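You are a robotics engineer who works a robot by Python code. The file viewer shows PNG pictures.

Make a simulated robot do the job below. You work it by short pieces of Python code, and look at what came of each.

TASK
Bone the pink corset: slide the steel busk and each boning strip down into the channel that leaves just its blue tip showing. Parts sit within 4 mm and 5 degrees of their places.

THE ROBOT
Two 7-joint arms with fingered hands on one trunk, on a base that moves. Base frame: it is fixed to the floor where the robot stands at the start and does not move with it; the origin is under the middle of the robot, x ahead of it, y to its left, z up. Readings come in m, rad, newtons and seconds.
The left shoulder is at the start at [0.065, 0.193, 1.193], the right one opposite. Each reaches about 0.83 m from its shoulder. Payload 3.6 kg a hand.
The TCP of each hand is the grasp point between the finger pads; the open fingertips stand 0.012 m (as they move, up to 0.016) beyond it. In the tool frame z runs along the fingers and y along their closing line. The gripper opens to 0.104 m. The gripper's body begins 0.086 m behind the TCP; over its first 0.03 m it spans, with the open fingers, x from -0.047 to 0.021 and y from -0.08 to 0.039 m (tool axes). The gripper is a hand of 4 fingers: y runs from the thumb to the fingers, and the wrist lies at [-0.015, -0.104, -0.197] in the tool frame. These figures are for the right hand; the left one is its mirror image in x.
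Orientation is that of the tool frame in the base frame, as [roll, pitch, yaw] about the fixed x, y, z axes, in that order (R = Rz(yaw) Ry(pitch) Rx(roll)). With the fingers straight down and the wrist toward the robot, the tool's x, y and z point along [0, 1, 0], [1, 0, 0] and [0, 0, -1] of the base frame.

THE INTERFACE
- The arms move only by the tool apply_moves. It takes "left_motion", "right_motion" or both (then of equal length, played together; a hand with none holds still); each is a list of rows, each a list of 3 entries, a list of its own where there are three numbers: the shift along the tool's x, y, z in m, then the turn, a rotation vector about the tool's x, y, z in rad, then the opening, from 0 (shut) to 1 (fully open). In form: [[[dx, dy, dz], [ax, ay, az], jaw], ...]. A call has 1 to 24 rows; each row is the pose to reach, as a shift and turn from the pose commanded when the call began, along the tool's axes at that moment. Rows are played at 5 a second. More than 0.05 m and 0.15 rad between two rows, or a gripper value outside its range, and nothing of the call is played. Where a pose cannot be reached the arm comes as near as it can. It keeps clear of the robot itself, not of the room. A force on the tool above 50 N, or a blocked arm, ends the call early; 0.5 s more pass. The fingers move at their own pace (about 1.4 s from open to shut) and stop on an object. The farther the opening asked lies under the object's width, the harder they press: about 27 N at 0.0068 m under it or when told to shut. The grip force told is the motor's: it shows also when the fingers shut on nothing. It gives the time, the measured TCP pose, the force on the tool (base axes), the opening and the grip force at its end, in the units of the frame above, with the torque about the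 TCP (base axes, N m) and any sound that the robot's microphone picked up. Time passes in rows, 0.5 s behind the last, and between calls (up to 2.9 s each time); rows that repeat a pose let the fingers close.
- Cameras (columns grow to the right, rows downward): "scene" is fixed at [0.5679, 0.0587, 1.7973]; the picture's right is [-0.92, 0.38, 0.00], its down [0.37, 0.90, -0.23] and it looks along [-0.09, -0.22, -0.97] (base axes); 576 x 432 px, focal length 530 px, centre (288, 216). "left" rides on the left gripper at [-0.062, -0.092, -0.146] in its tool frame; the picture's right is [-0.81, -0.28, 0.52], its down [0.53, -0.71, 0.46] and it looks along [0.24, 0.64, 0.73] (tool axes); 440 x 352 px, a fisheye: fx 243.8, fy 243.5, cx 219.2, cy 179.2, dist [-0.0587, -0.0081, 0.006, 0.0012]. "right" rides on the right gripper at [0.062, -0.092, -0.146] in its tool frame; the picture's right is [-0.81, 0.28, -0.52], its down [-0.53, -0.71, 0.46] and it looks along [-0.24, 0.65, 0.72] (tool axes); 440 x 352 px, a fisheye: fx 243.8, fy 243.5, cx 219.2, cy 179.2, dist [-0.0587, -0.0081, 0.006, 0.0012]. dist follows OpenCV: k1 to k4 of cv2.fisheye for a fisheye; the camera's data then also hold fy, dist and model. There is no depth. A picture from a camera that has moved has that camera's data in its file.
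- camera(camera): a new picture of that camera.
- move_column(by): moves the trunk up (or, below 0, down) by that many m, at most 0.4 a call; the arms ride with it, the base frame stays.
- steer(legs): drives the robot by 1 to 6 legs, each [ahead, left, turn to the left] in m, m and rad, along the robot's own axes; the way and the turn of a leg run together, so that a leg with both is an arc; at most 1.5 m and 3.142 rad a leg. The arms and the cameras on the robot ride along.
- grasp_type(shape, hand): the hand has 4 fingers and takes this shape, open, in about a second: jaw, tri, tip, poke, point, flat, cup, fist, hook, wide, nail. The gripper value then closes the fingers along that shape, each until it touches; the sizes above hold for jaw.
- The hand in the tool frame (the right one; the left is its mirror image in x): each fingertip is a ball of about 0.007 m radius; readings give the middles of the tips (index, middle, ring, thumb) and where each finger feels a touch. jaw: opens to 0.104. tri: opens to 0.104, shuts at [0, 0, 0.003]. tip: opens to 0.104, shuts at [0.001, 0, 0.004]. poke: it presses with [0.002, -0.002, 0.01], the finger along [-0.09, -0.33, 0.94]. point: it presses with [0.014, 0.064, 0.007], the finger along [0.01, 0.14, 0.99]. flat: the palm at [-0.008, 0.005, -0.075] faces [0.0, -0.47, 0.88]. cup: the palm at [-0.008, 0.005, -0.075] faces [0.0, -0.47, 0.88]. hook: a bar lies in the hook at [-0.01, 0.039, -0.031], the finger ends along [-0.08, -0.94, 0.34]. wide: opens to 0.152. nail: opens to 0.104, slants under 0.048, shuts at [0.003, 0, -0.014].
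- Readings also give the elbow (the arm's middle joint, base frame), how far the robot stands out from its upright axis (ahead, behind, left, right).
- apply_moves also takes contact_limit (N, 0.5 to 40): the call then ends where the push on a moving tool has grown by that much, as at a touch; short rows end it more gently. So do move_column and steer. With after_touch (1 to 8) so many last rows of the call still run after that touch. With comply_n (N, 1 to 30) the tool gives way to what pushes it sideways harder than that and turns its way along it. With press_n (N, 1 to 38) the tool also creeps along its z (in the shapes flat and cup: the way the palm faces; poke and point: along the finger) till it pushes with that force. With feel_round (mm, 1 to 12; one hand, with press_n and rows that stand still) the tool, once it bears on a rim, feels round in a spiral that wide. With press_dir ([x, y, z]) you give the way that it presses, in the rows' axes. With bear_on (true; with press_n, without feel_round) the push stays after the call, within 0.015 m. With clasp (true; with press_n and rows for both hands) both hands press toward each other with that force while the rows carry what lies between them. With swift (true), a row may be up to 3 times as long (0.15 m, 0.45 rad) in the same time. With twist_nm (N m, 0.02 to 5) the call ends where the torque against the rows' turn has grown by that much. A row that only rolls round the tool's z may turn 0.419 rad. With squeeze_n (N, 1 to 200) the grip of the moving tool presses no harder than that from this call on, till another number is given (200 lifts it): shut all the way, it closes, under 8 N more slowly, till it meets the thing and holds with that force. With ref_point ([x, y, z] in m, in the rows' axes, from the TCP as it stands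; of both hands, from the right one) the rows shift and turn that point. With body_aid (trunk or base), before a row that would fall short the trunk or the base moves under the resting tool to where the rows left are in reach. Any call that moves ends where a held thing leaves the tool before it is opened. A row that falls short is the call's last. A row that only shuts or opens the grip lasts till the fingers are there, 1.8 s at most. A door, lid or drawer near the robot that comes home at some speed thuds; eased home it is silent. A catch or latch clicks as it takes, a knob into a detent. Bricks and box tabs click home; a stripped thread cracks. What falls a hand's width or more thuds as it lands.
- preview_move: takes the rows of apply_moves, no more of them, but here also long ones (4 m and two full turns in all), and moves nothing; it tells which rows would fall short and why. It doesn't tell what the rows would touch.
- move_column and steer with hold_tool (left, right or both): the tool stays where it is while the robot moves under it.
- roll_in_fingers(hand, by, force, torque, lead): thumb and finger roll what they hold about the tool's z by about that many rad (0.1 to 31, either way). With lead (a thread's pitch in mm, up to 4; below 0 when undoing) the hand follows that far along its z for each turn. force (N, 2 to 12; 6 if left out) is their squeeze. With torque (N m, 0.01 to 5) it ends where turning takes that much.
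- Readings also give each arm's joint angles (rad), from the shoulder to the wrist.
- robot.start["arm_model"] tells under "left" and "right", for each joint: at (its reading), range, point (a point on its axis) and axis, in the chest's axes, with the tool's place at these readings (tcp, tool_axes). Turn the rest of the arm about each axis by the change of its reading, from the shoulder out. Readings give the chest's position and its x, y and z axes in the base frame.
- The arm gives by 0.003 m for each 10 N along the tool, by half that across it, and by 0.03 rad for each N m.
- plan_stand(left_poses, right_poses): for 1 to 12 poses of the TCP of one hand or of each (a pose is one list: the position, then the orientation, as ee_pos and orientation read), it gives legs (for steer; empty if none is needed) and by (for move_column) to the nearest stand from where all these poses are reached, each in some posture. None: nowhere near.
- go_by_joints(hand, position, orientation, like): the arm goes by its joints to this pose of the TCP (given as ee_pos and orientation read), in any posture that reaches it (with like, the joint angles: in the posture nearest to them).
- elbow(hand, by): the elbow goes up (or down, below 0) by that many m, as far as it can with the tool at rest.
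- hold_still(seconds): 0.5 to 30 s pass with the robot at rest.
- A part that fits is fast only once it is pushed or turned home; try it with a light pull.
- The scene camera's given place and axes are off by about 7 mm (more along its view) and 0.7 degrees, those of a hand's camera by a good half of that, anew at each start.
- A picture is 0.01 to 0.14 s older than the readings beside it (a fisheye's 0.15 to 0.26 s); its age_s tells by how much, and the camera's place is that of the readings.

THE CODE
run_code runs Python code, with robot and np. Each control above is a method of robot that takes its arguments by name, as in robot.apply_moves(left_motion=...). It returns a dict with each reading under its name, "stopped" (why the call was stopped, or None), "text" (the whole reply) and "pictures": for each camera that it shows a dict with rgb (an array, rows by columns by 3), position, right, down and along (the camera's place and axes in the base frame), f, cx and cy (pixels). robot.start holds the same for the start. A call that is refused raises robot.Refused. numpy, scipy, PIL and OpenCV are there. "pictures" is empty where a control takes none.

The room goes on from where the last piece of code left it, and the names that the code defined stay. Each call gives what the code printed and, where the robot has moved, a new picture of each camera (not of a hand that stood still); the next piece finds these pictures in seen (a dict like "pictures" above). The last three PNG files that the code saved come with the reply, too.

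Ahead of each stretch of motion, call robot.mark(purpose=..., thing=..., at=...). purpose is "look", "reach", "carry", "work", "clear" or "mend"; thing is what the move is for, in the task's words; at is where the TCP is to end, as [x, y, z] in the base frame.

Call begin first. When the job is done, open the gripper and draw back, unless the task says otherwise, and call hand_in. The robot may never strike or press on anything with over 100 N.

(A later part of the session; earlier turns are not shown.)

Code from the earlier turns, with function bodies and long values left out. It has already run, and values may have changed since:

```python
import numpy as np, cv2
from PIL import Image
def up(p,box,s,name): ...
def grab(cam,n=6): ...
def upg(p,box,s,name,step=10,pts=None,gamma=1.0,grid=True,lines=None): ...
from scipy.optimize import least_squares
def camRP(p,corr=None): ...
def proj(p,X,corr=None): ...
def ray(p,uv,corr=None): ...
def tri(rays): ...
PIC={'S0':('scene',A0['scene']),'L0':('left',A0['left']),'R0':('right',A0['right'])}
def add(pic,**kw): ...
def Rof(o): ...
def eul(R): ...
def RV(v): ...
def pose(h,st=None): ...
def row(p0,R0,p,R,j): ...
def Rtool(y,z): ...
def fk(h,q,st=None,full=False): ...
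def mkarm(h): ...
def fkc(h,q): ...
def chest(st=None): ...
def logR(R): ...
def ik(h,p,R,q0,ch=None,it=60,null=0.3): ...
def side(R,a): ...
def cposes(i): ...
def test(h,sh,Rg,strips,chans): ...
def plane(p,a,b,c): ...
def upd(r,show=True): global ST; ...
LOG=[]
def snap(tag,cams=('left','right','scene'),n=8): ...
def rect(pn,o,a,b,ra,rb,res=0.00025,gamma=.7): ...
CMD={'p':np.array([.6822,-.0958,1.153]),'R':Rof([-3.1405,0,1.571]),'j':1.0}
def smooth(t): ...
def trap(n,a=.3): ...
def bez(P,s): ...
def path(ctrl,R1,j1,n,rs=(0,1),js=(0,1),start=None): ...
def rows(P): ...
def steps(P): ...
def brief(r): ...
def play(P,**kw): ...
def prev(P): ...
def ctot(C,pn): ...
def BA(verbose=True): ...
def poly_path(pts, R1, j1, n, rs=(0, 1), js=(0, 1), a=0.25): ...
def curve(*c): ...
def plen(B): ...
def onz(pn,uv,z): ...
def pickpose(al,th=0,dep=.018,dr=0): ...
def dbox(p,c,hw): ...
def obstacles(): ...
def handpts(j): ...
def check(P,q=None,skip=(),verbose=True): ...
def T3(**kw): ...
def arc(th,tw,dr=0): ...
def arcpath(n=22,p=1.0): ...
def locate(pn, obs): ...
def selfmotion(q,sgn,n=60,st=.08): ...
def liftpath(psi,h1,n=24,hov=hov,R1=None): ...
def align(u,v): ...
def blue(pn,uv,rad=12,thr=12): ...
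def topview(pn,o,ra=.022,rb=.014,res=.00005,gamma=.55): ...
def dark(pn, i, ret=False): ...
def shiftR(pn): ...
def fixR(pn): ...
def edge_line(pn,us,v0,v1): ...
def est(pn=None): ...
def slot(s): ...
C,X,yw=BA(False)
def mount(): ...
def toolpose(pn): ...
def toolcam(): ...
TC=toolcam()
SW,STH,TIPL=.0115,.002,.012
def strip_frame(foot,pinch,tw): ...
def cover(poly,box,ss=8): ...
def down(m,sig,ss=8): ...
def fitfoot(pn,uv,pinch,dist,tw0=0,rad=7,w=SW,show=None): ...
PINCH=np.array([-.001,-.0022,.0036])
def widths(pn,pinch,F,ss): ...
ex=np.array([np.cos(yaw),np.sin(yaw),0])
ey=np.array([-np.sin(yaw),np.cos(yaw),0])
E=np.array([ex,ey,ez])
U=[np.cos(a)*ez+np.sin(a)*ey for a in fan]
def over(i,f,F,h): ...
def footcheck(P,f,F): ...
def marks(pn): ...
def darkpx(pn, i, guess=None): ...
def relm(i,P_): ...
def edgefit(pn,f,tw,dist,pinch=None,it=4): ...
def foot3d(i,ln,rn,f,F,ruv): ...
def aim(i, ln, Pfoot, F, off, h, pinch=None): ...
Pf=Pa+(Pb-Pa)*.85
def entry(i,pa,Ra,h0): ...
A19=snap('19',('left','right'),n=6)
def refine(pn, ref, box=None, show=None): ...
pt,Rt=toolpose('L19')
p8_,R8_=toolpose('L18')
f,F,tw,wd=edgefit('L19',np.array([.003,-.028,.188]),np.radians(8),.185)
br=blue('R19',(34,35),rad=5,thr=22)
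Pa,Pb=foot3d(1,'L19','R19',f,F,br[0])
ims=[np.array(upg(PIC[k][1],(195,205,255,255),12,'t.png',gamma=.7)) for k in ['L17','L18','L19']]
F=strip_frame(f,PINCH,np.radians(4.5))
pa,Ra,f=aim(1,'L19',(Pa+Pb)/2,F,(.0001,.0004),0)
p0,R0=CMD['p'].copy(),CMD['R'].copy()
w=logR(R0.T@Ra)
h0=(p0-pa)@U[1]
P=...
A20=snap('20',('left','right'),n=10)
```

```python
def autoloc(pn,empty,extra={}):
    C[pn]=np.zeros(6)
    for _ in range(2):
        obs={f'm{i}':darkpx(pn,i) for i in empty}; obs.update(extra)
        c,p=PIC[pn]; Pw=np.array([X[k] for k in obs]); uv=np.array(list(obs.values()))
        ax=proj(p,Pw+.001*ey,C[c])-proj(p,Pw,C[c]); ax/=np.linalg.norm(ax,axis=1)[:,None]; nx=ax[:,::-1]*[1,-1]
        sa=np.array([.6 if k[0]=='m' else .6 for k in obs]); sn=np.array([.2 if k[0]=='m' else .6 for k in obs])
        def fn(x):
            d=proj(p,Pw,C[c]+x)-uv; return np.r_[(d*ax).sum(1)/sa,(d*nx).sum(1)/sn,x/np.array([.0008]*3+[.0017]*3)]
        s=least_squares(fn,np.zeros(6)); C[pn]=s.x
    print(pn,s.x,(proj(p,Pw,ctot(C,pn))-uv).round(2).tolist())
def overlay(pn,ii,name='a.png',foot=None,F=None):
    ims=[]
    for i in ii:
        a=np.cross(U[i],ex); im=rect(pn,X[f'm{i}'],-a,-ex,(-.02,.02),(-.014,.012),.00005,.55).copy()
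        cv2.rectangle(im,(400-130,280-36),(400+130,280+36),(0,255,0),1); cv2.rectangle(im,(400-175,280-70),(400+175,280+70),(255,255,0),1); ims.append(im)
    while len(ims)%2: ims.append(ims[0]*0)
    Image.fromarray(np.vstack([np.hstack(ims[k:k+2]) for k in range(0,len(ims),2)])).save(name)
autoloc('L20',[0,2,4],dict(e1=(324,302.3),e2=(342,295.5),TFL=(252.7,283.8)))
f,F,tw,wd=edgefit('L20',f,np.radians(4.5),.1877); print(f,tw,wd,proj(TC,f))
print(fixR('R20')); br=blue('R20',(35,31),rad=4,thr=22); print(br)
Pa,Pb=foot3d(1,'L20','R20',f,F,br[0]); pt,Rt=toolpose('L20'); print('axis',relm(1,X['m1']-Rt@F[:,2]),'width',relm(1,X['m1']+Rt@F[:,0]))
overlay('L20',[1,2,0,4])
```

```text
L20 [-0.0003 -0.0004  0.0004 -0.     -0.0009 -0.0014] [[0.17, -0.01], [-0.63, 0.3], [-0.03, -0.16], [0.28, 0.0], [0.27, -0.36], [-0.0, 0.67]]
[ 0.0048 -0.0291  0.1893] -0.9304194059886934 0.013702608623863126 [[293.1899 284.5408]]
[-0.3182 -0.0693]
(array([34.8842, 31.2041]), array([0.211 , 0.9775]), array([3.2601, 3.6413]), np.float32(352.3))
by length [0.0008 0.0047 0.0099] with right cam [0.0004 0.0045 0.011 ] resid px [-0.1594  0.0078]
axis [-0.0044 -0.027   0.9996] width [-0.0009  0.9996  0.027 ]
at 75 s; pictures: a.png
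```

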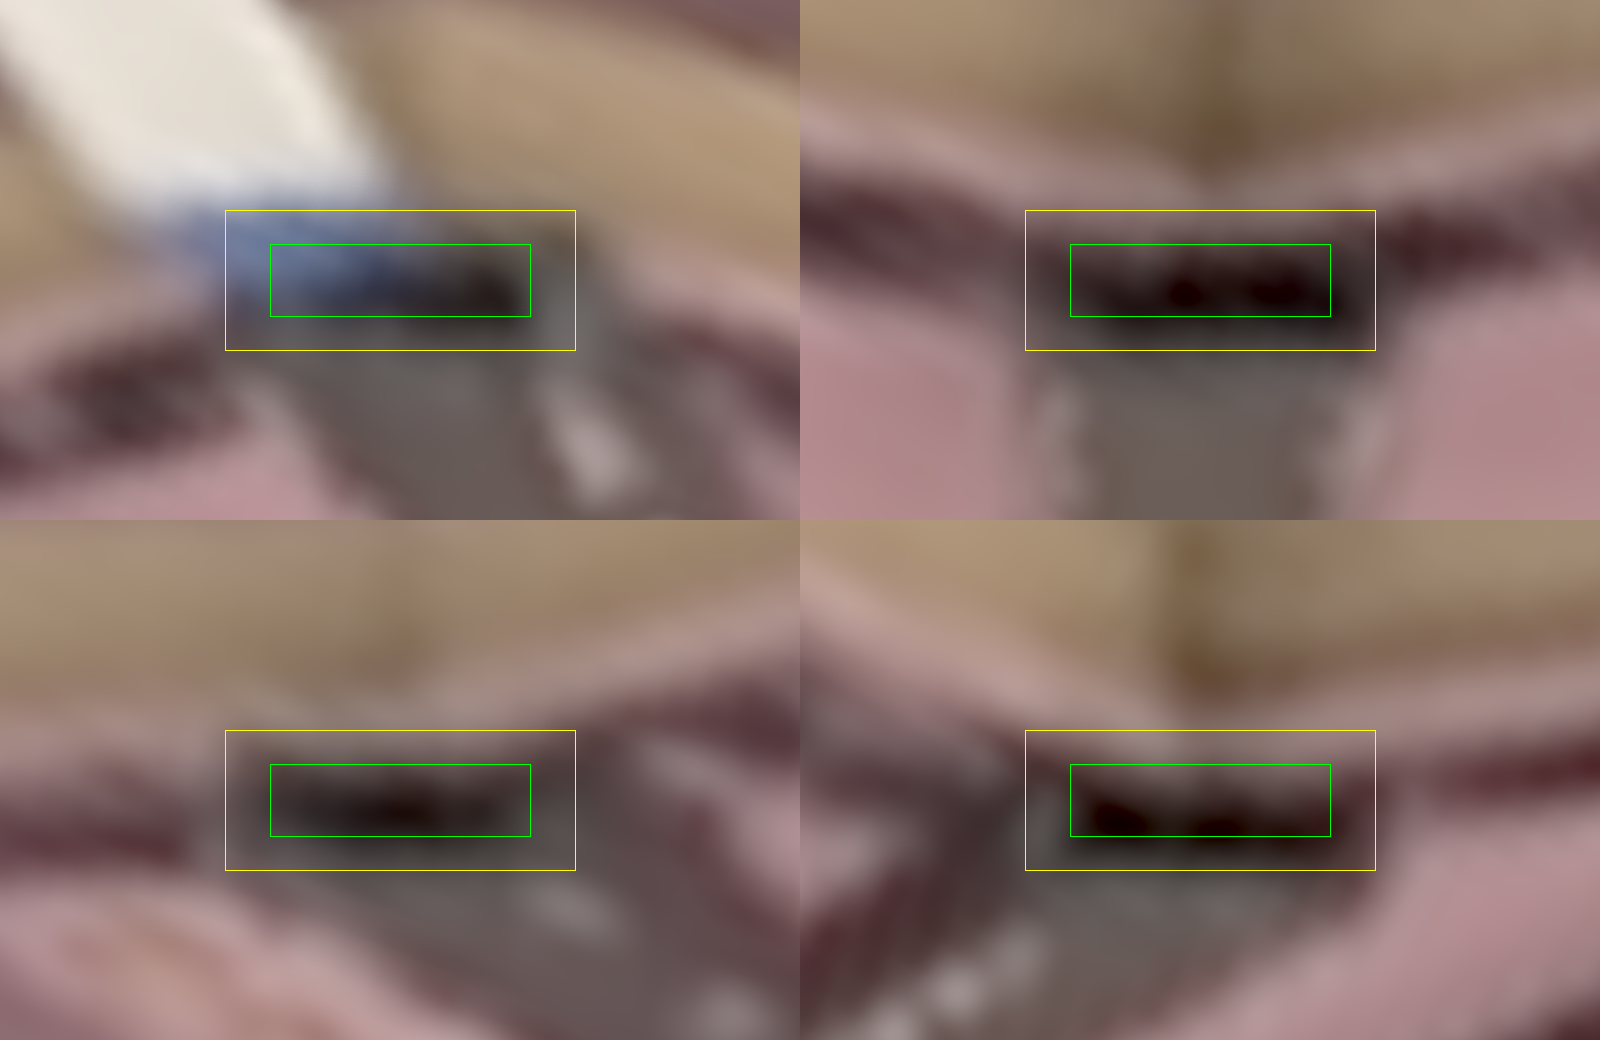

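```python
def rect(pn,o,a,b,ra,rb,res=0.00025,gamma=.7):
    c,p=PIC[pn]; u=np.arange(ra[0],ra[1],res); v=np.arange(rb[0],rb[1],res); uu,vv=np.meshgrid(u,v)
    Pw=o+uu[...,None]*a+vv[...,None]*b; q=proj(p,Pw.reshape(-1,3),ctot(C,pn)).reshape(*uu.shape,2).astype(np.float32)
    im=cv2.remap(p.get('f32',p['rgb'].astype(np.float32)),q[...,0],q[...,1],cv2.INTER_CUBIC)
    return (255*(np.clip(im,0,255)/255)**gamma).astype(np.uint8)
def shift(i,dx,dy,dh): return dx*ex+dy*np.cross(U[i],ex)+dh*U[i]
p0=CMD['p'].copy(); R0=CMD['R']
P=[(p0+shift(1,-.0005*s,-.0045*s,-.0025*t),R0,0) for s,t in [(.25,.05),(.7,.3),(1,.7),(1,1)]]
robot.mark(purpose='mend',thing='long boning strip',at=P[-1][0].tolist())
r=play(P)
A21=snap('21',('left','right'),n=10)
def measure(i,tag,f,tw,dist,empty,name='a.png',show=None):
    ln,rn='L'+tag,'R'+tag
    autoloc(ln,empty)
    f,F,twn,wd=edgefit(ln,f,tw,dist); print('in hand',f,'twist',round(twn,1),'width',round(wd,4))
    fixR(rn); pt,Rt=toolpose(ln); uv=proj(PIC[rn][1],pt+Rt@f,ctot(C,rn))[0]; br=blue(rn,uv+.5,rad=3,thr=20); br=blue(rn,br[0]+.5,rad=3,thr=20)
    Pa,Pb=foot3d(i,ln,rn,f,F,br[0]); print('axis',relm(i,X[f'm{i}']-Rt@F[:,2]),'width',relm(i,X[f'm{i}']+Rt@F[:,0]),'true-CMD',pt-CMD['p'])
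    overlay(ln,show or ([i]+[k for k in empty if k!=i][:3]),name)
    u=proj(PIC[rn][1],X[f'm{i}'],ctot(C,rn))[0].astype(int); upg(PIC[rn][1],(max(0,u[0]-20),max(0,u[1]-28),u[0]+20,u[1]+12),14,'b.png',gamma=.7,pts=[uv,br[0]])
    return f,F,Pa,Pb
f,F,Pa,Pb=measure(1,'21',f,np.radians(3),.1872,[0,2,4])
```

```text
t 76.5 stopped None | ee [0.7246 0.01   1.1982] err [-0.0009  0.0006 -0.0008] rot err [ 0.02 -0.19  0.07]
  F [1.3, 0.3, -0.4] M [-0.01, 0.01, 0.0] w 0.0002 grip 6.3 tips [[-0.0015, 0.0038, 0.0041], [0.0091, -0.0023, -0.0581], [0.0248, -0.0044, -0.0663], [-0.0005, -0.0082, 0.0018]] q [2.337, 0.878, -1.445, 1.597, 1.326, -1.281, 0.805]
  > left_touch: [[-0.0012, -0.0017, 0.0033], -, -, [-0.0019, -0.0019, 0.0031]]
  > left joints allow a turn about the tool's z of: [1.571, -1.92]
L21 [ 0.0001 -0.0003  0.0004  0.0002 -0.0008 -0.0013] [[0.01, 0.06], [0.84, -0.27], [-0.83, 0.25]]
in hand [ 0.0055 -0.0281  0.1889] twist 4.3 width 0.0134
by length [0.0016 0.0015 0.0055] with right cam [0.0017 0.0017 0.0051] resid px [-0.227   0.0415]
axis [-0.0088 -0.0315  0.9995] width [-0.0268  0.9992  0.0313] true-CMD [-0.      0.0004  0.0001]
at 77 s; pictures: scene, left, a.png, b.png
```

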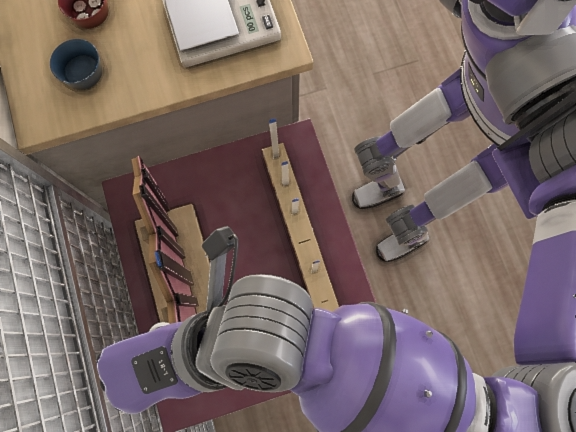

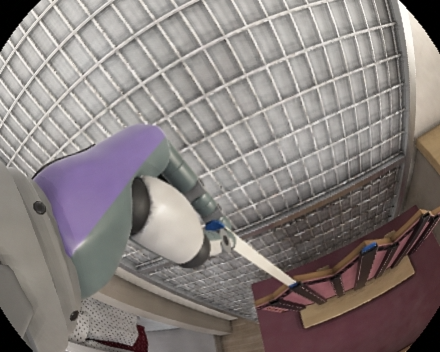

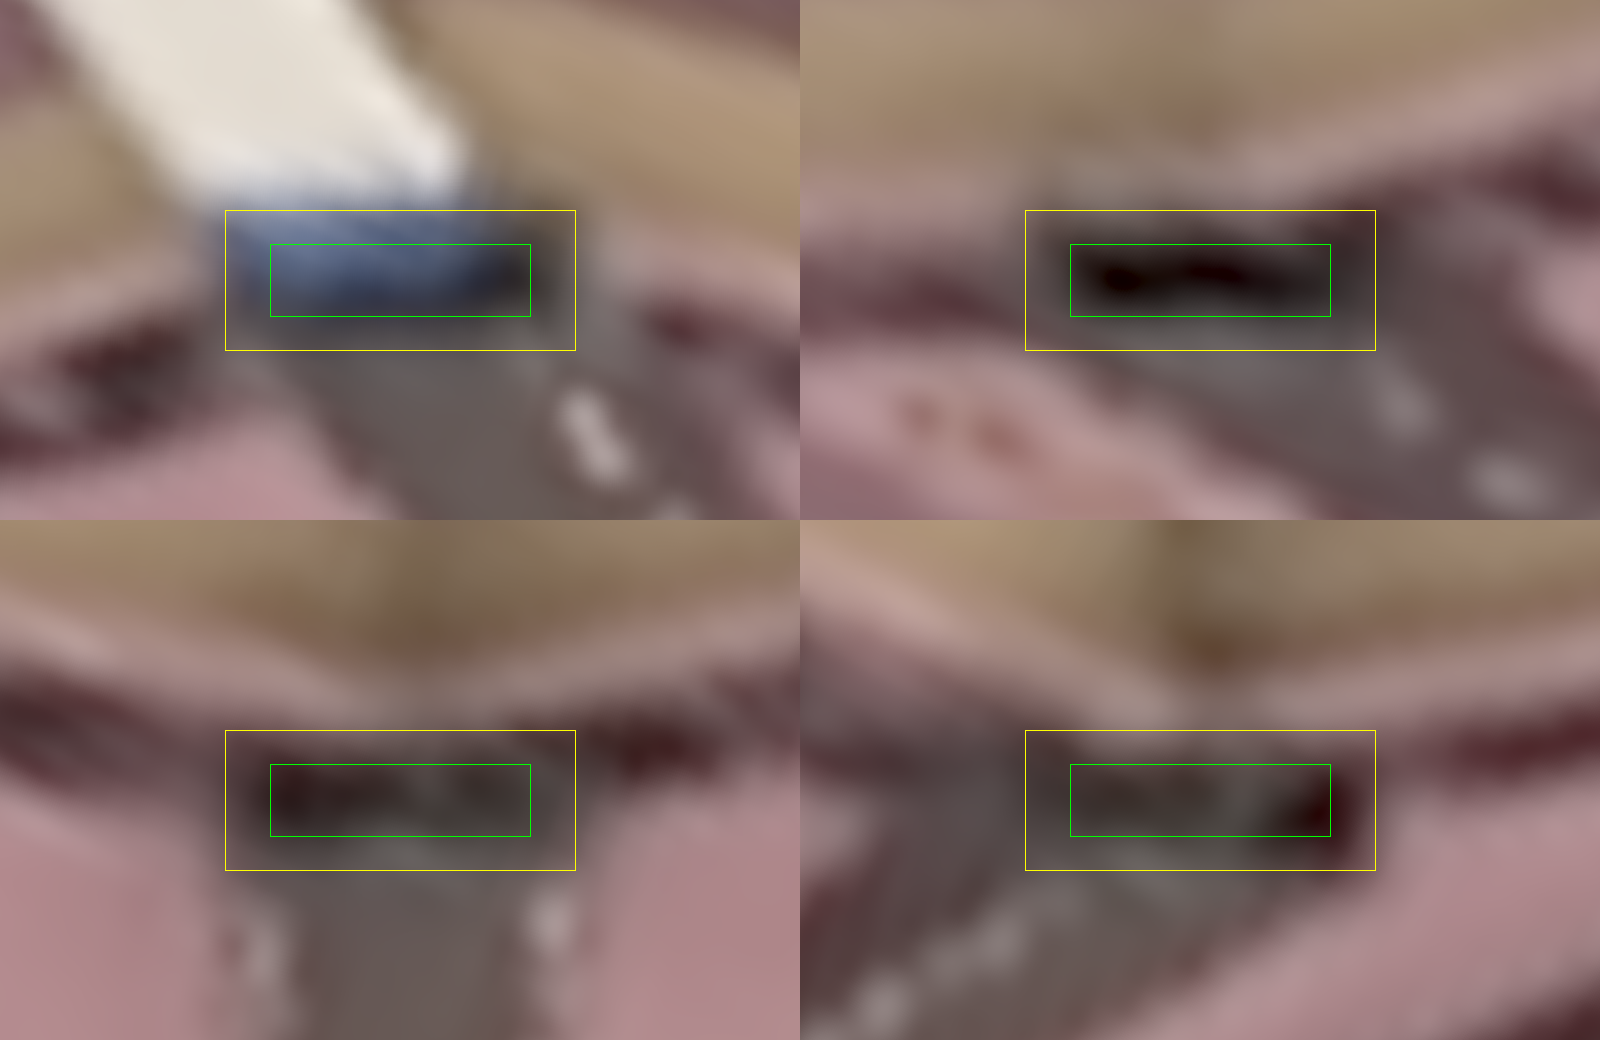

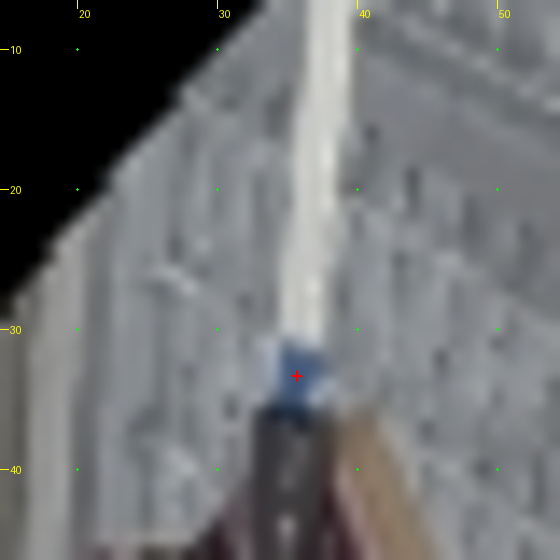

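```python
prevp=None
for (cmd,st),pn in zip(LOG[-4:],['L18','L19','L20','L21']):
    pf,Rf=fk('left',st['left_joint angles'],st); pt,Rt=toolpose(pn); pe,Re=pose('left',st); ff=np.array([.003,-.026,.188])
    print(pn,'cmd',relm(1,cmd['p']+cmd['R']@ff),'fk',relm(1,pf+Rf@ff),'ee',relm(1,pe+Re@ff),'cam',relm(1,pt+Rt@ff),'| tcp fk',relm(1,pf),'cam',relm(1,pt),st['chest position'],st['chest axes'][0])
ims=[np.array(upg(PIC[k][1],(195,205,255,255),10,'t.png',gamma=.7)) for k in ['L19','L20','L21']]
Image.fromarray(np.hstack(ims)).save('a.png')
print([blue(k,(214,223),rad=12,thr=15)[0] for k in ['L19','L20','L21']])
```

```text
L18 cmd [-0.0041  0.0007  0.0276] fk [-0.0051  0.001   0.0268] ee [-0.0064  0.0011  0.027 ] cam [-0.0055  0.0009  0.0272] | tcp fk [0.0026 0.0022 0.2165] cam [0.0023 0.002  0.2168] [0.1552, -0.2012, 1.2046] [0.9009, 0.0012, -0.434]
L19 cmd [-0.0018  0.0007 -0.0056] fk [-0.0016  0.0007  0.0045] ee [-0.0014 -0.0006  0.0043] cam [-0.0016  0.0001  0.0039] | tcp fk [0.0025 0.0025 0.1943] cam [0.0025 0.0019 0.1936] [0.1552, -0.2012, 1.2047] [0.901, 0.0012, -0.4338]
L20 cmd [0.0037 0.0035 0.0091] fk [0.003  0.0044 0.0098] ee [0.0043 0.0044 0.0108] cam [0.0038 0.0032 0.0116] | tcp fk [0.0008 0.0017 0.1996] cam [0.0015 0.0008 0.2014] [0.1551, -0.2012, 1.2048] [0.901, 0.0012, -0.4337]
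L21 cmd [ 0.0032 -0.001   0.0066] fk [0.0034 0.0003 0.0069] ee [ 0.0029 -0.0003  0.0059] cam [ 0.0037 -0.0008  0.0067] | tcp fk [ 0.0006 -0.0025  0.1967] cam [ 0.0015 -0.0032  0.1965] [0.1551, -0.2011, 1.2048] [0.901, 0.0012, -0.4337]
[array([214.1452, 223.0616]), array([214.2459, 224.458 ]), array([214.0985, 225.1531])]
at 77 s; pictures: t.png, a.png
```

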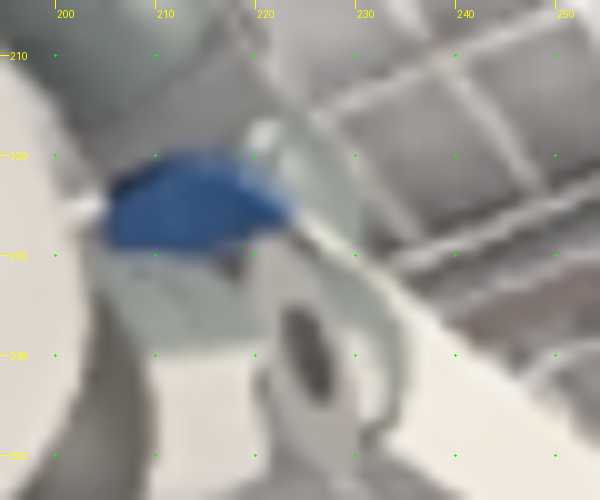

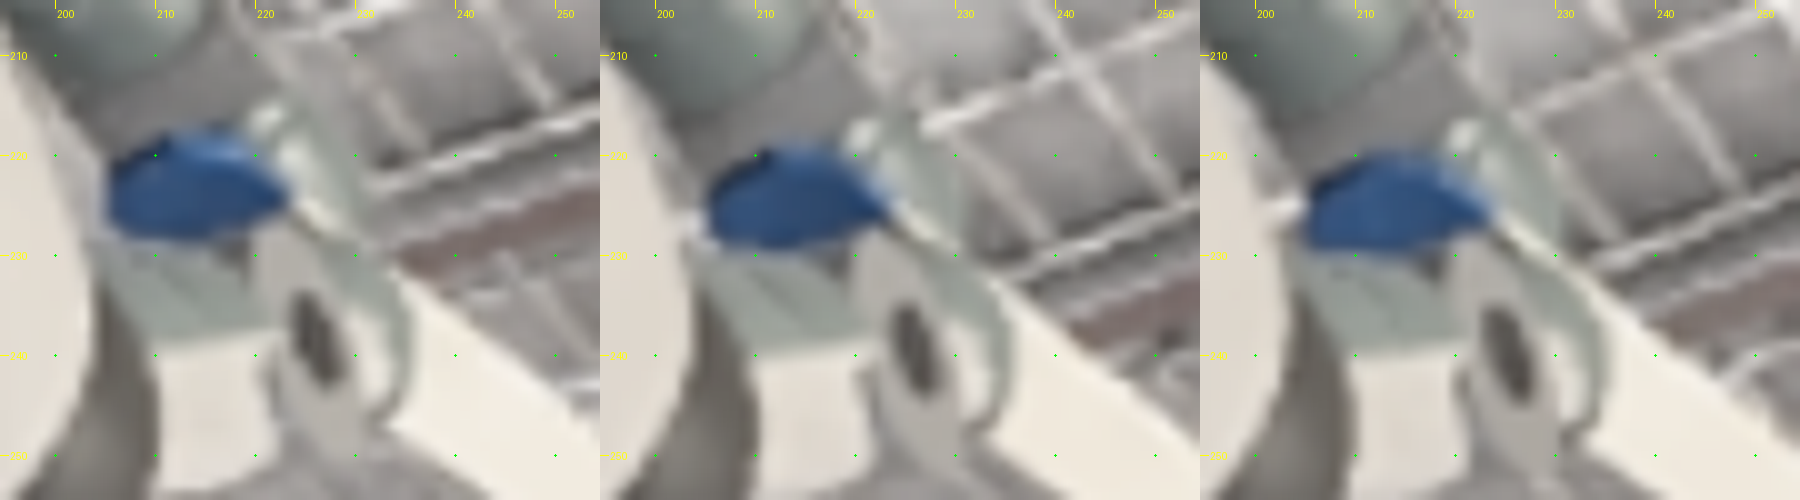

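```python
def rightedge(i,rn,Pw,u):
    # height of the white/blue boundary seen by the right camera, along the strip, relative to the guess Pw (foot centre)
    g=PIC[rn][1]['f32']@np.array([.3,.59,.11],np.float32); s=np.arange(-.004,.02,.0002); a=np.cross(u,ex); pr=0
    for t in [-.002,-.001,0,.001,.002]:
        q=proj(PIC[rn][1],Pw-.001*ex+t*a+s[:,None]*u,ctot(C,rn)).astype(np.float32); pr=pr+cv2.remap(g,q[None,:,0],q[None,:,1],cv2.INTER_CUBIC)[0]
    gr=np.gradient(pr); k=gr.argmax(); w=np.clip(gr-.5*gr[k],0,None)*(np.abs(s-s[k])<.004); return (s*w).sum()/w.sum()-TIPL/2
print(rightedge(1,'R21',Pa,U[1]),rightedge(1,'R20',X['m1']+shift(1,.0008,.0047,.0099),U[1]),rightedge(1,'R18',X['m1']+shift(1,-.0018,.0009,.0255),U[1]))
p0=CMD['p'].copy(); R0=CMD['R']
P=[(p0+shift(1,-.0016*s,-.0017*s,t),R0,0) for s,t in [(.3,.001),(.8,.0012),(1,.0008)]]
robot.mark(purpose='mend',thing='long boning strip',at=P[-1][0].tolist())
r=play(P)
A22=snap('22',('left','right'),n=10)
f,F,Pa,Pb=measure(1,'22',f,np.radians(4),.1872,[0,2,4]); print(rightedge(1,'R22',Pa,U[1]))
```

```text
0.0009153896178118867 0.0011637275135039423 0.0016323537738072201
t 77.3 stopped None | ee [0.723  0.0086 1.2   ] err [-0.0008  0.0006 -0.    ] rot err [ 0.02 -0.19  0.07]
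  F [-0.3, -0.5, -0.1] M [0.01, 0.01, 0.0] w 0.0002 grip 6.2 tips [[-0.0015, 0.0038, 0.0041], [0.0091, -0.0023, -0.0581], [0.0248, -0.0044, -0.0663], [-0.0005, -0.0082, 0.0018]] q [2.337, 0.876, -1.443, 1.6, 1.326, -1.286, 0.81]
  > left_touch: [[-0.0009, -0.0013, 0.0027], -, -, [-0.0009, -0.0022, 0.0032]]
  > left joints allow a turn about the tool's z of: [1.571, -1.92]
L22 [-0.0006  0.0003  0.0003 -0.0007 -0.0016 -0.0003] [[0.19, 0.1], [-0.54, 0.19], [-0.28, 0.04]]
in hand [ 0.0057 -0.0279  0.1889] twist 3.0 width 0.0137
by length [0.0002 0.0009 0.0068] with right cam [0.0002 0.0009 0.0068] resid px [ 0.1339 -0.0298]
axis [-0.0102 -0.0343  0.9994] width [-0.0105  0.9994  0.0342] true-CMD [0.0001 0.0009 0.0004]
-0.00023009404249103513
at 77 s; pictures: scene, a.png, b.png
```

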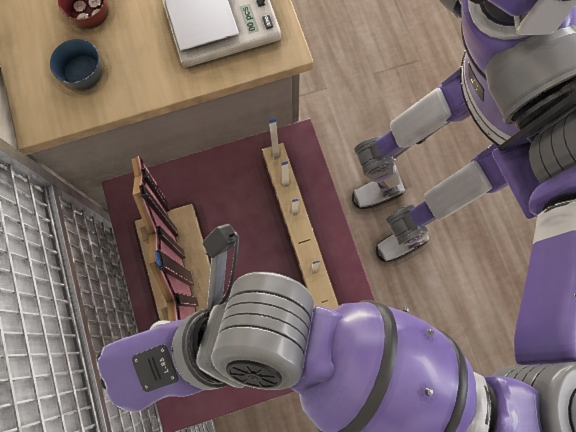

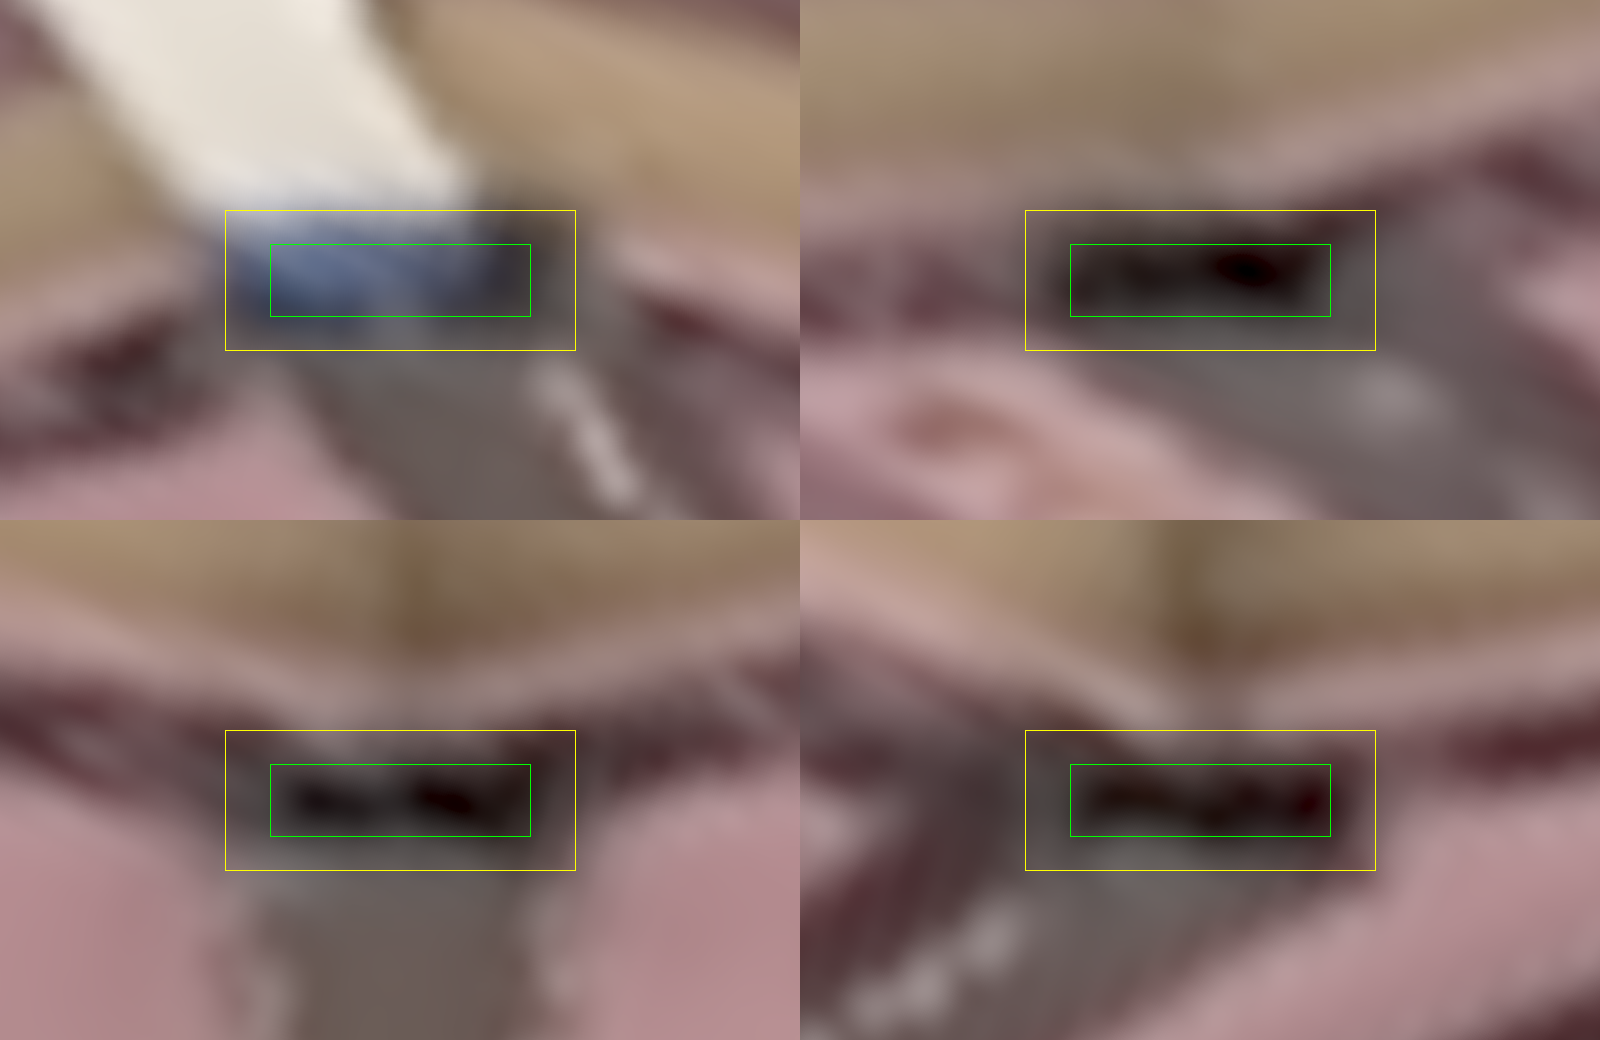

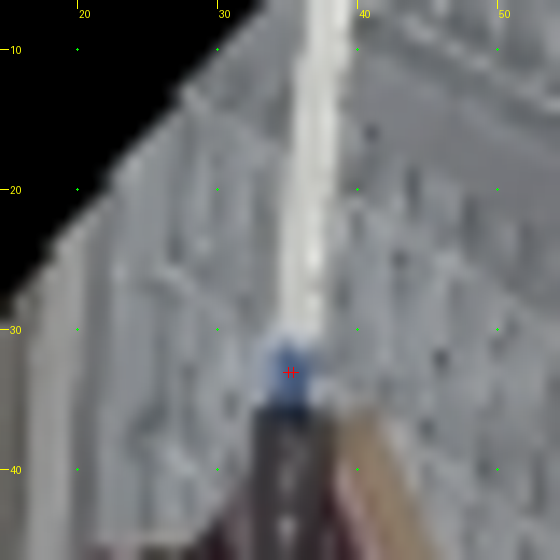

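```python
def feed(i,dx,dy,gap,depth=.013):
    p0=CMD['p'].copy(); R0=CMD['R']
    hs=[-.0002]+[-gap*s for s in ([.5] if gap>.003 else [])]+[-gap-d for d in [.0003,.002,.004,.0065,.0095,depth]]
    return [(p0+shift(i,dx,dy,h),R0,0) for h in hs]
P=feed(1,-.0003,-.0006,.001)
robot.mark(purpose='work',thing='long boning strip',at=P[-1][0].tolist())
r=play(P,contact_limit=2.5)
A23=snap('23',('left','right'),n=6)
upg(A23['left'],(240,230,350,320),9,'a.png',gamma=.6)
upg(A23['right'],(10,10,70,70),12,'b.png',gamma=.7)
```

```text
t 79.1 stopped None | ee [0.7217 0.0055 1.1858] err [-0.0016 -0.0002 -0.0004] rot err [ 0.02 -0.19  0.07]
  F [-0.5, 0.3, 0.5] M [-0.02, -0.02, 0.0] w 0.0002 grip 6.0 tips [[-0.0015, 0.0038, 0.0041], [0.0091, -0.0023, -0.0581], [0.0248, -0.0044, -0.0663], [-0.0005, -0.0082, 0.0018]] q [2.313, 0.888, -1.449, 1.639, 1.304, -1.269, 0.84]
  > left_touch: [[-0.0014, -0.0006, 0.0032], -, -, [-0.0012, -0.0024, 0.0026]]
  > left joints allow a turn about the tool's z of: [1.745, -1.92]
at 79 s; pictures: scene, left, a.png, b.png
```

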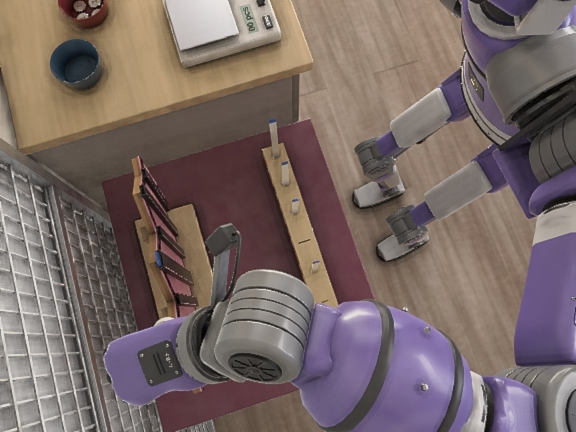

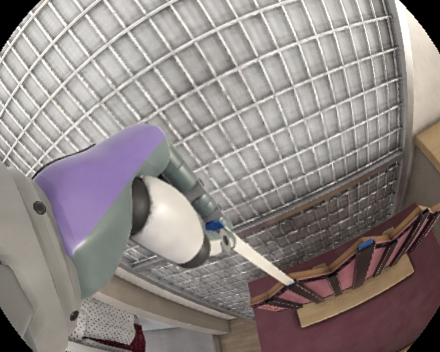

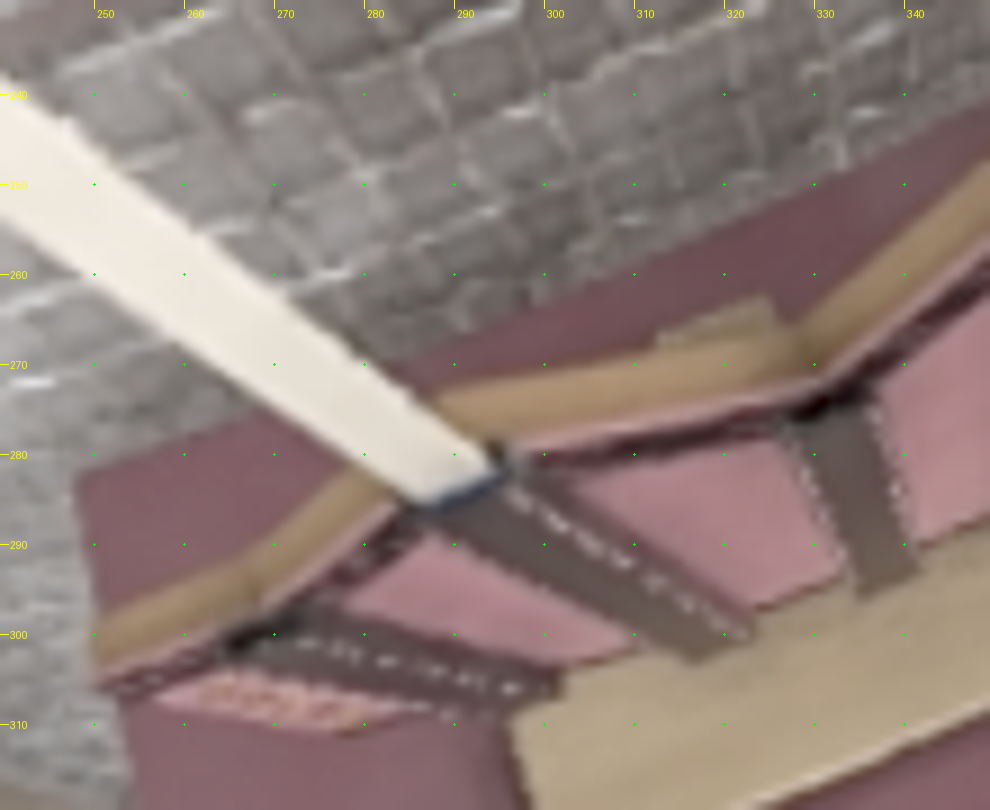

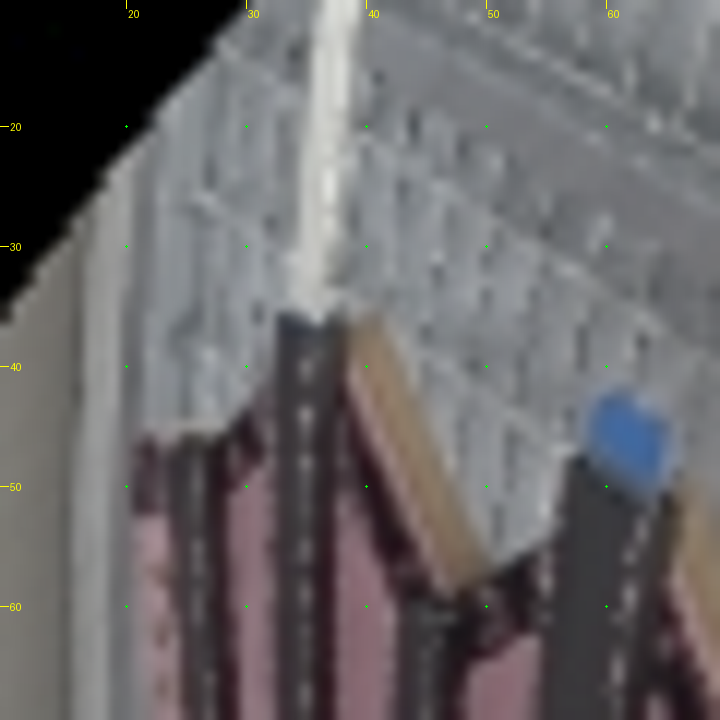

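```python
def slide(i,ln,Pf,F,cmd_at,dist,stop=.012,n=13,openj=.2):
    # cmd_at: commanded pose when picture ln was taken
    pt,Rt=toolpose(ln); f=Rt.T@(Pf-pt); p,R=over(i,f,F,0); pa=cmd_at[0]+(p-pt); Ra=cmd_at[1]@(Rt.T@R)
    p0,R0=CMD['p'].copy(),CMD['R'].copy(); h0=(p0-pa)@U[i]; lat=p0-pa-U[i]*h0; h1=-(dist+TIPL/2-stop); w=logR(R0.T@Ra); P=[]
    for s in trap(n,.3):
        h=h0+(h1-h0)*s; k=smooth(min(1,(h0-h)/.035)); P.append((pa+U[i]*h+(1-k)*lat,R0@RV(w*k),0))
    print('lateral',E@lat,'turn',np.degrees(np.linalg.norm(w)).round(1),'travel',h0-h1)
    return P
def release(i,j=.22):
    p0,R0=CMD['p'].copy(),CMD['R'].copy()
    return [(p0,R0,j),(p0+U[i]*.005,R0,j),(p0+U[i]*.014,R0,j),(p0+U[i]*.02,R0,j)]
c22=LOG[-2][0]
P=slide(1,'L22',Pa,F,(c22['p'],c22['R']),.1872); check(P); prev(P)
robot.mark(purpose='work',thing='long boning strip',at=P[-1][0].tolist())
r=play(P)
A24=snap('24',('left',),n=3)
if r['stopped'] is None:
    P=release(1); robot.mark(purpose='clear',thing='long boning strip',at=P[-1][0].tolist()); r=play(P)
A25=snap('25',n=6)
upg(A24['left'],(170,180,330,300),6,'c.png',gamma=.7)
upg(A25['left'],(170,140,400,300),6,'a.png',gamma=.7)
upg(A25['right'],(10,0,80,70),12,'b.png',gamma=.7)
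```

```text
lateral [-0.002  -0.0062  0.0008] turn 2.1 travel 0.167925011642673
margin 0.69 err 0.0 q [ 1.85  0.93 -1.34  1.77  0.98 -1.07  0.98] [('corset', (0.006, 12, 18)), ('fence', (0.099, 12, 5)), ('s0', (0.192, 12, 30)), ('s2', (0.239, 12, 20)), ('plate', (0.251, 12, 9))]
(np.float64(0.01845329798271134), np.float64(0.017895117295862246)) every row is in reach
left fingertips at the last pose, as now bent (base frame): [[0.727, -0.011, 1.016], [0.714, 0.01, 1.074], [0.711, 0.027, 1.079], [0.714, -0.009, 1.016]]
t 82.1 stopped None | ee [ 0.7236 -0.008   1.0187] err [-0.0007  0.0002 -0.    ] rot err [-0.01 -0.01  0.21]
  F [0.4, 0.3, 0.2] M [-0.02, 0.02, -0.03] w 0.0013 grip 6.2 tips [[-0.0016, 0.0032, 0.0039], [0.0091, -0.0023, -0.0581], [0.0248, -0.0044, -0.0663], [-0.0005, -0.0082, 0.0018]] q [2.035, 0.949, -1.576, 1.778, 1.028, -0.983, 1.054]
  > left_touch: [[-0.0003, -0.0008, 0.003], -, -, [-0.0002, -0.003, 0.0036]]
  > left joints allow a turn about the tool's z of: [2.094, -2.443]
t 84.4 stopped None | ee [ 0.7243 -0.0051  1.0397] err [-0.0001  0.0007  0.0011] rot err [-0.07 -0.12  0.28]
  F [0.3, 0.1, -0.2] M [-0.03, 0.02, 0.0] w 0.0235 grip 0.0 tips [[0.0002, 0.0178, 0.0052], [0.0088, -0.0038, -0.0473], [0.0247, -0.0075, -0.0556], [-0.0001, -0.0193, 0.0031]] q [2.066, 0.953, -1.552, 1.772, 1.075, -1.016, 1.018]
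  > left joints allow a turn about the tool's z of: [2.094, -2.443]
at 84 s; pictures: scene, left, c.png, a.png, b.png
```

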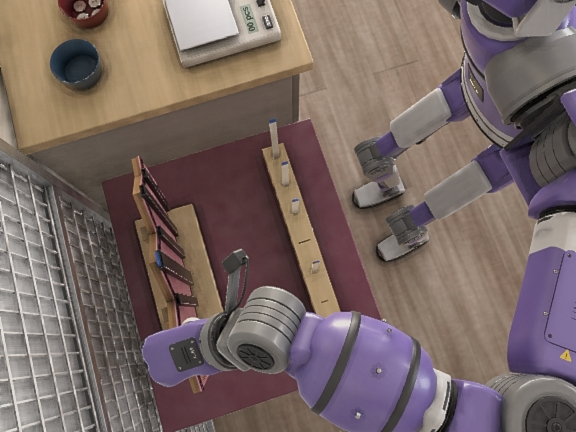

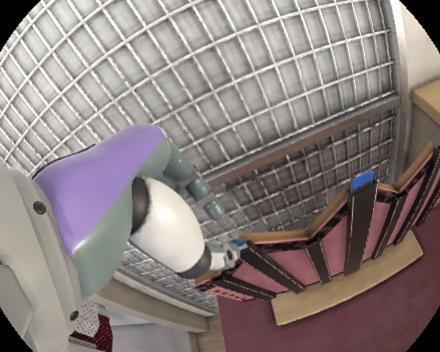

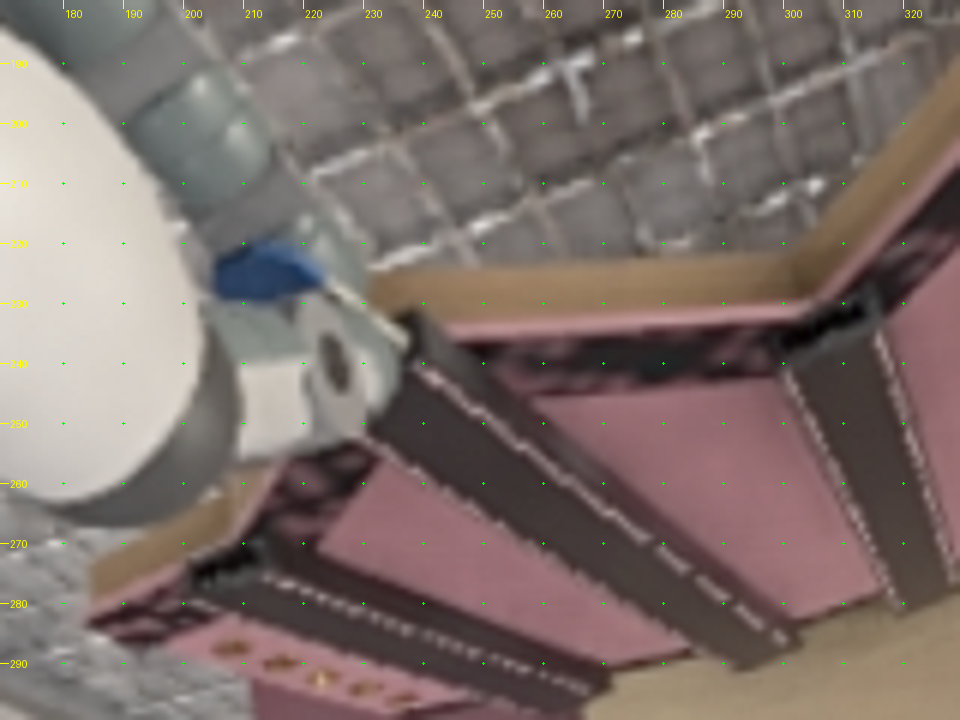

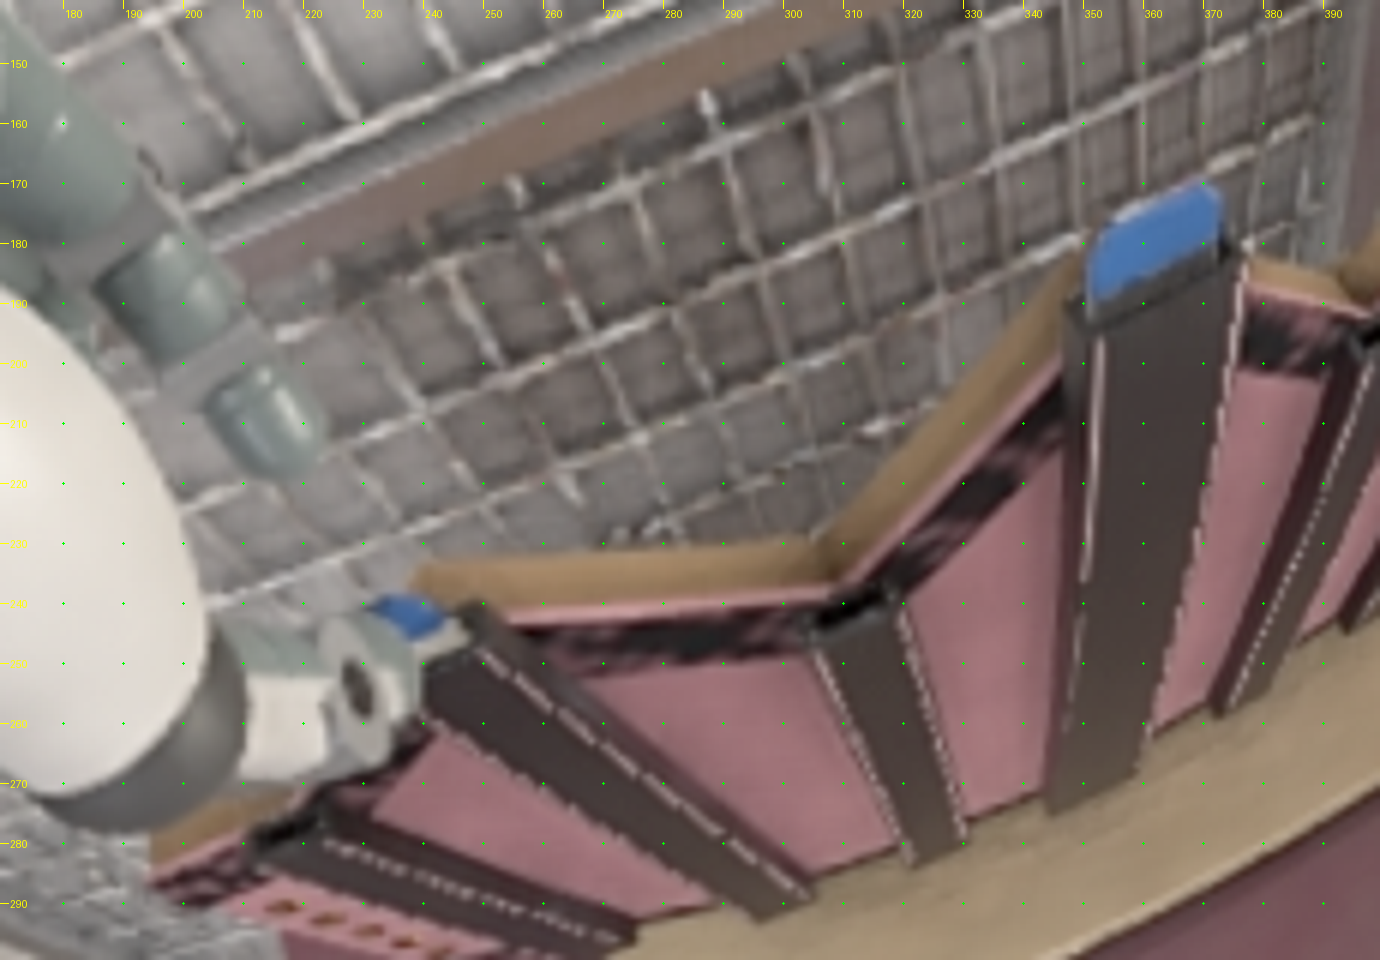

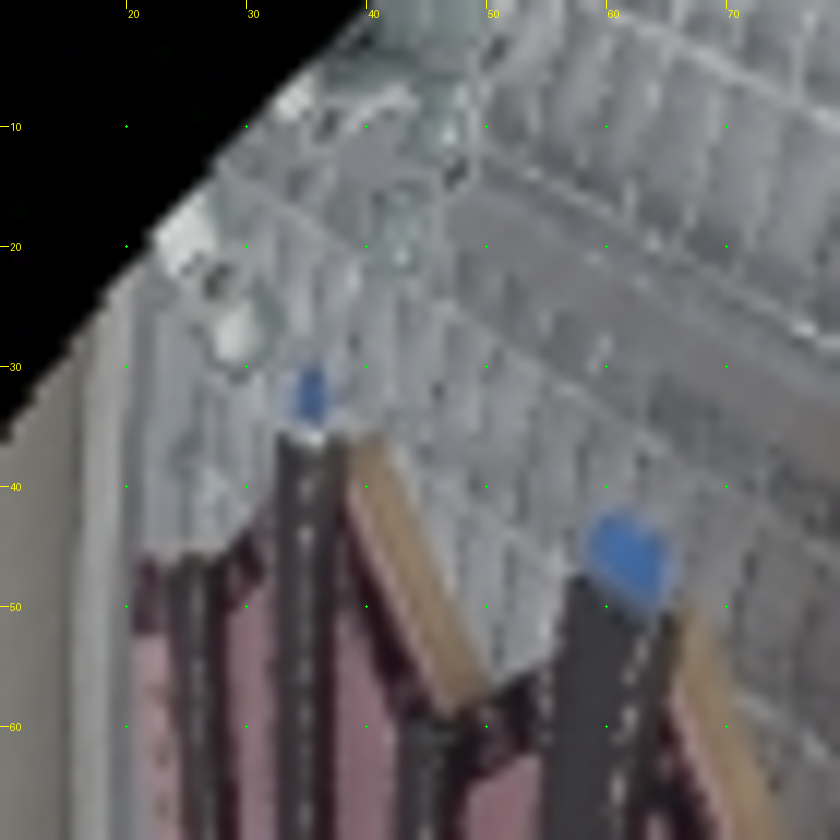

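```python
autoloc('L25',[0,2,4],dict(e1=(300.5,290.7),e2=(326.3,282),e3=(353,271.3)))
ims=[]
for i in [1,3]:
    im=rect('L25',X[f'm{i}']-.001*ex,-np.cross(U[i],ex),-U[i],(-.025,.025),(-.028,.015),.00006,.7).copy()
    for z in [0,.005,.01,.015,.02]:
        y=int((.028-z)/.00006); cv2.line(im,(0,y),(60,y),(0,255,0)); cv2.line(im,(770,y),(833,y),(0,255,0)); cv2.putText(im,str(int(z*1000)),(5,y-4),0,.6,(0,255,0))
    ims.append(im)
Image.fromarray(np.hstack(ims)).save('a.png')
autoloc('L24',[0,2],dict(e1=(297.5,288.7),e2=(323.5,279.3)))
overlay('L25',[2,0,1,4],'b.png')
print(camRP(A25['left'],ctot(C,'L25'))[1]-X['m3'])
```

```text
L25 [ 0.0006 -0.0008  0.0004  0.0002 -0.0004 -0.0018] [[0.7, -0.17], [0.12, 0.07], [0.16, -0.35], [0.23, 0.25], [-0.17, -0.11], [-0.94, 0.24]]
L24 [ 0.0002 -0.0005 -0.     -0.0004  0.0003 -0.001 ] [[0.26, 0.05], [-0.13, -0.14], [-0.17, 0.38], [0.57, 0.36]]
[-0.0968  0.0775  0.168 ]
at 84 s; pictures: a.png, b.png
```

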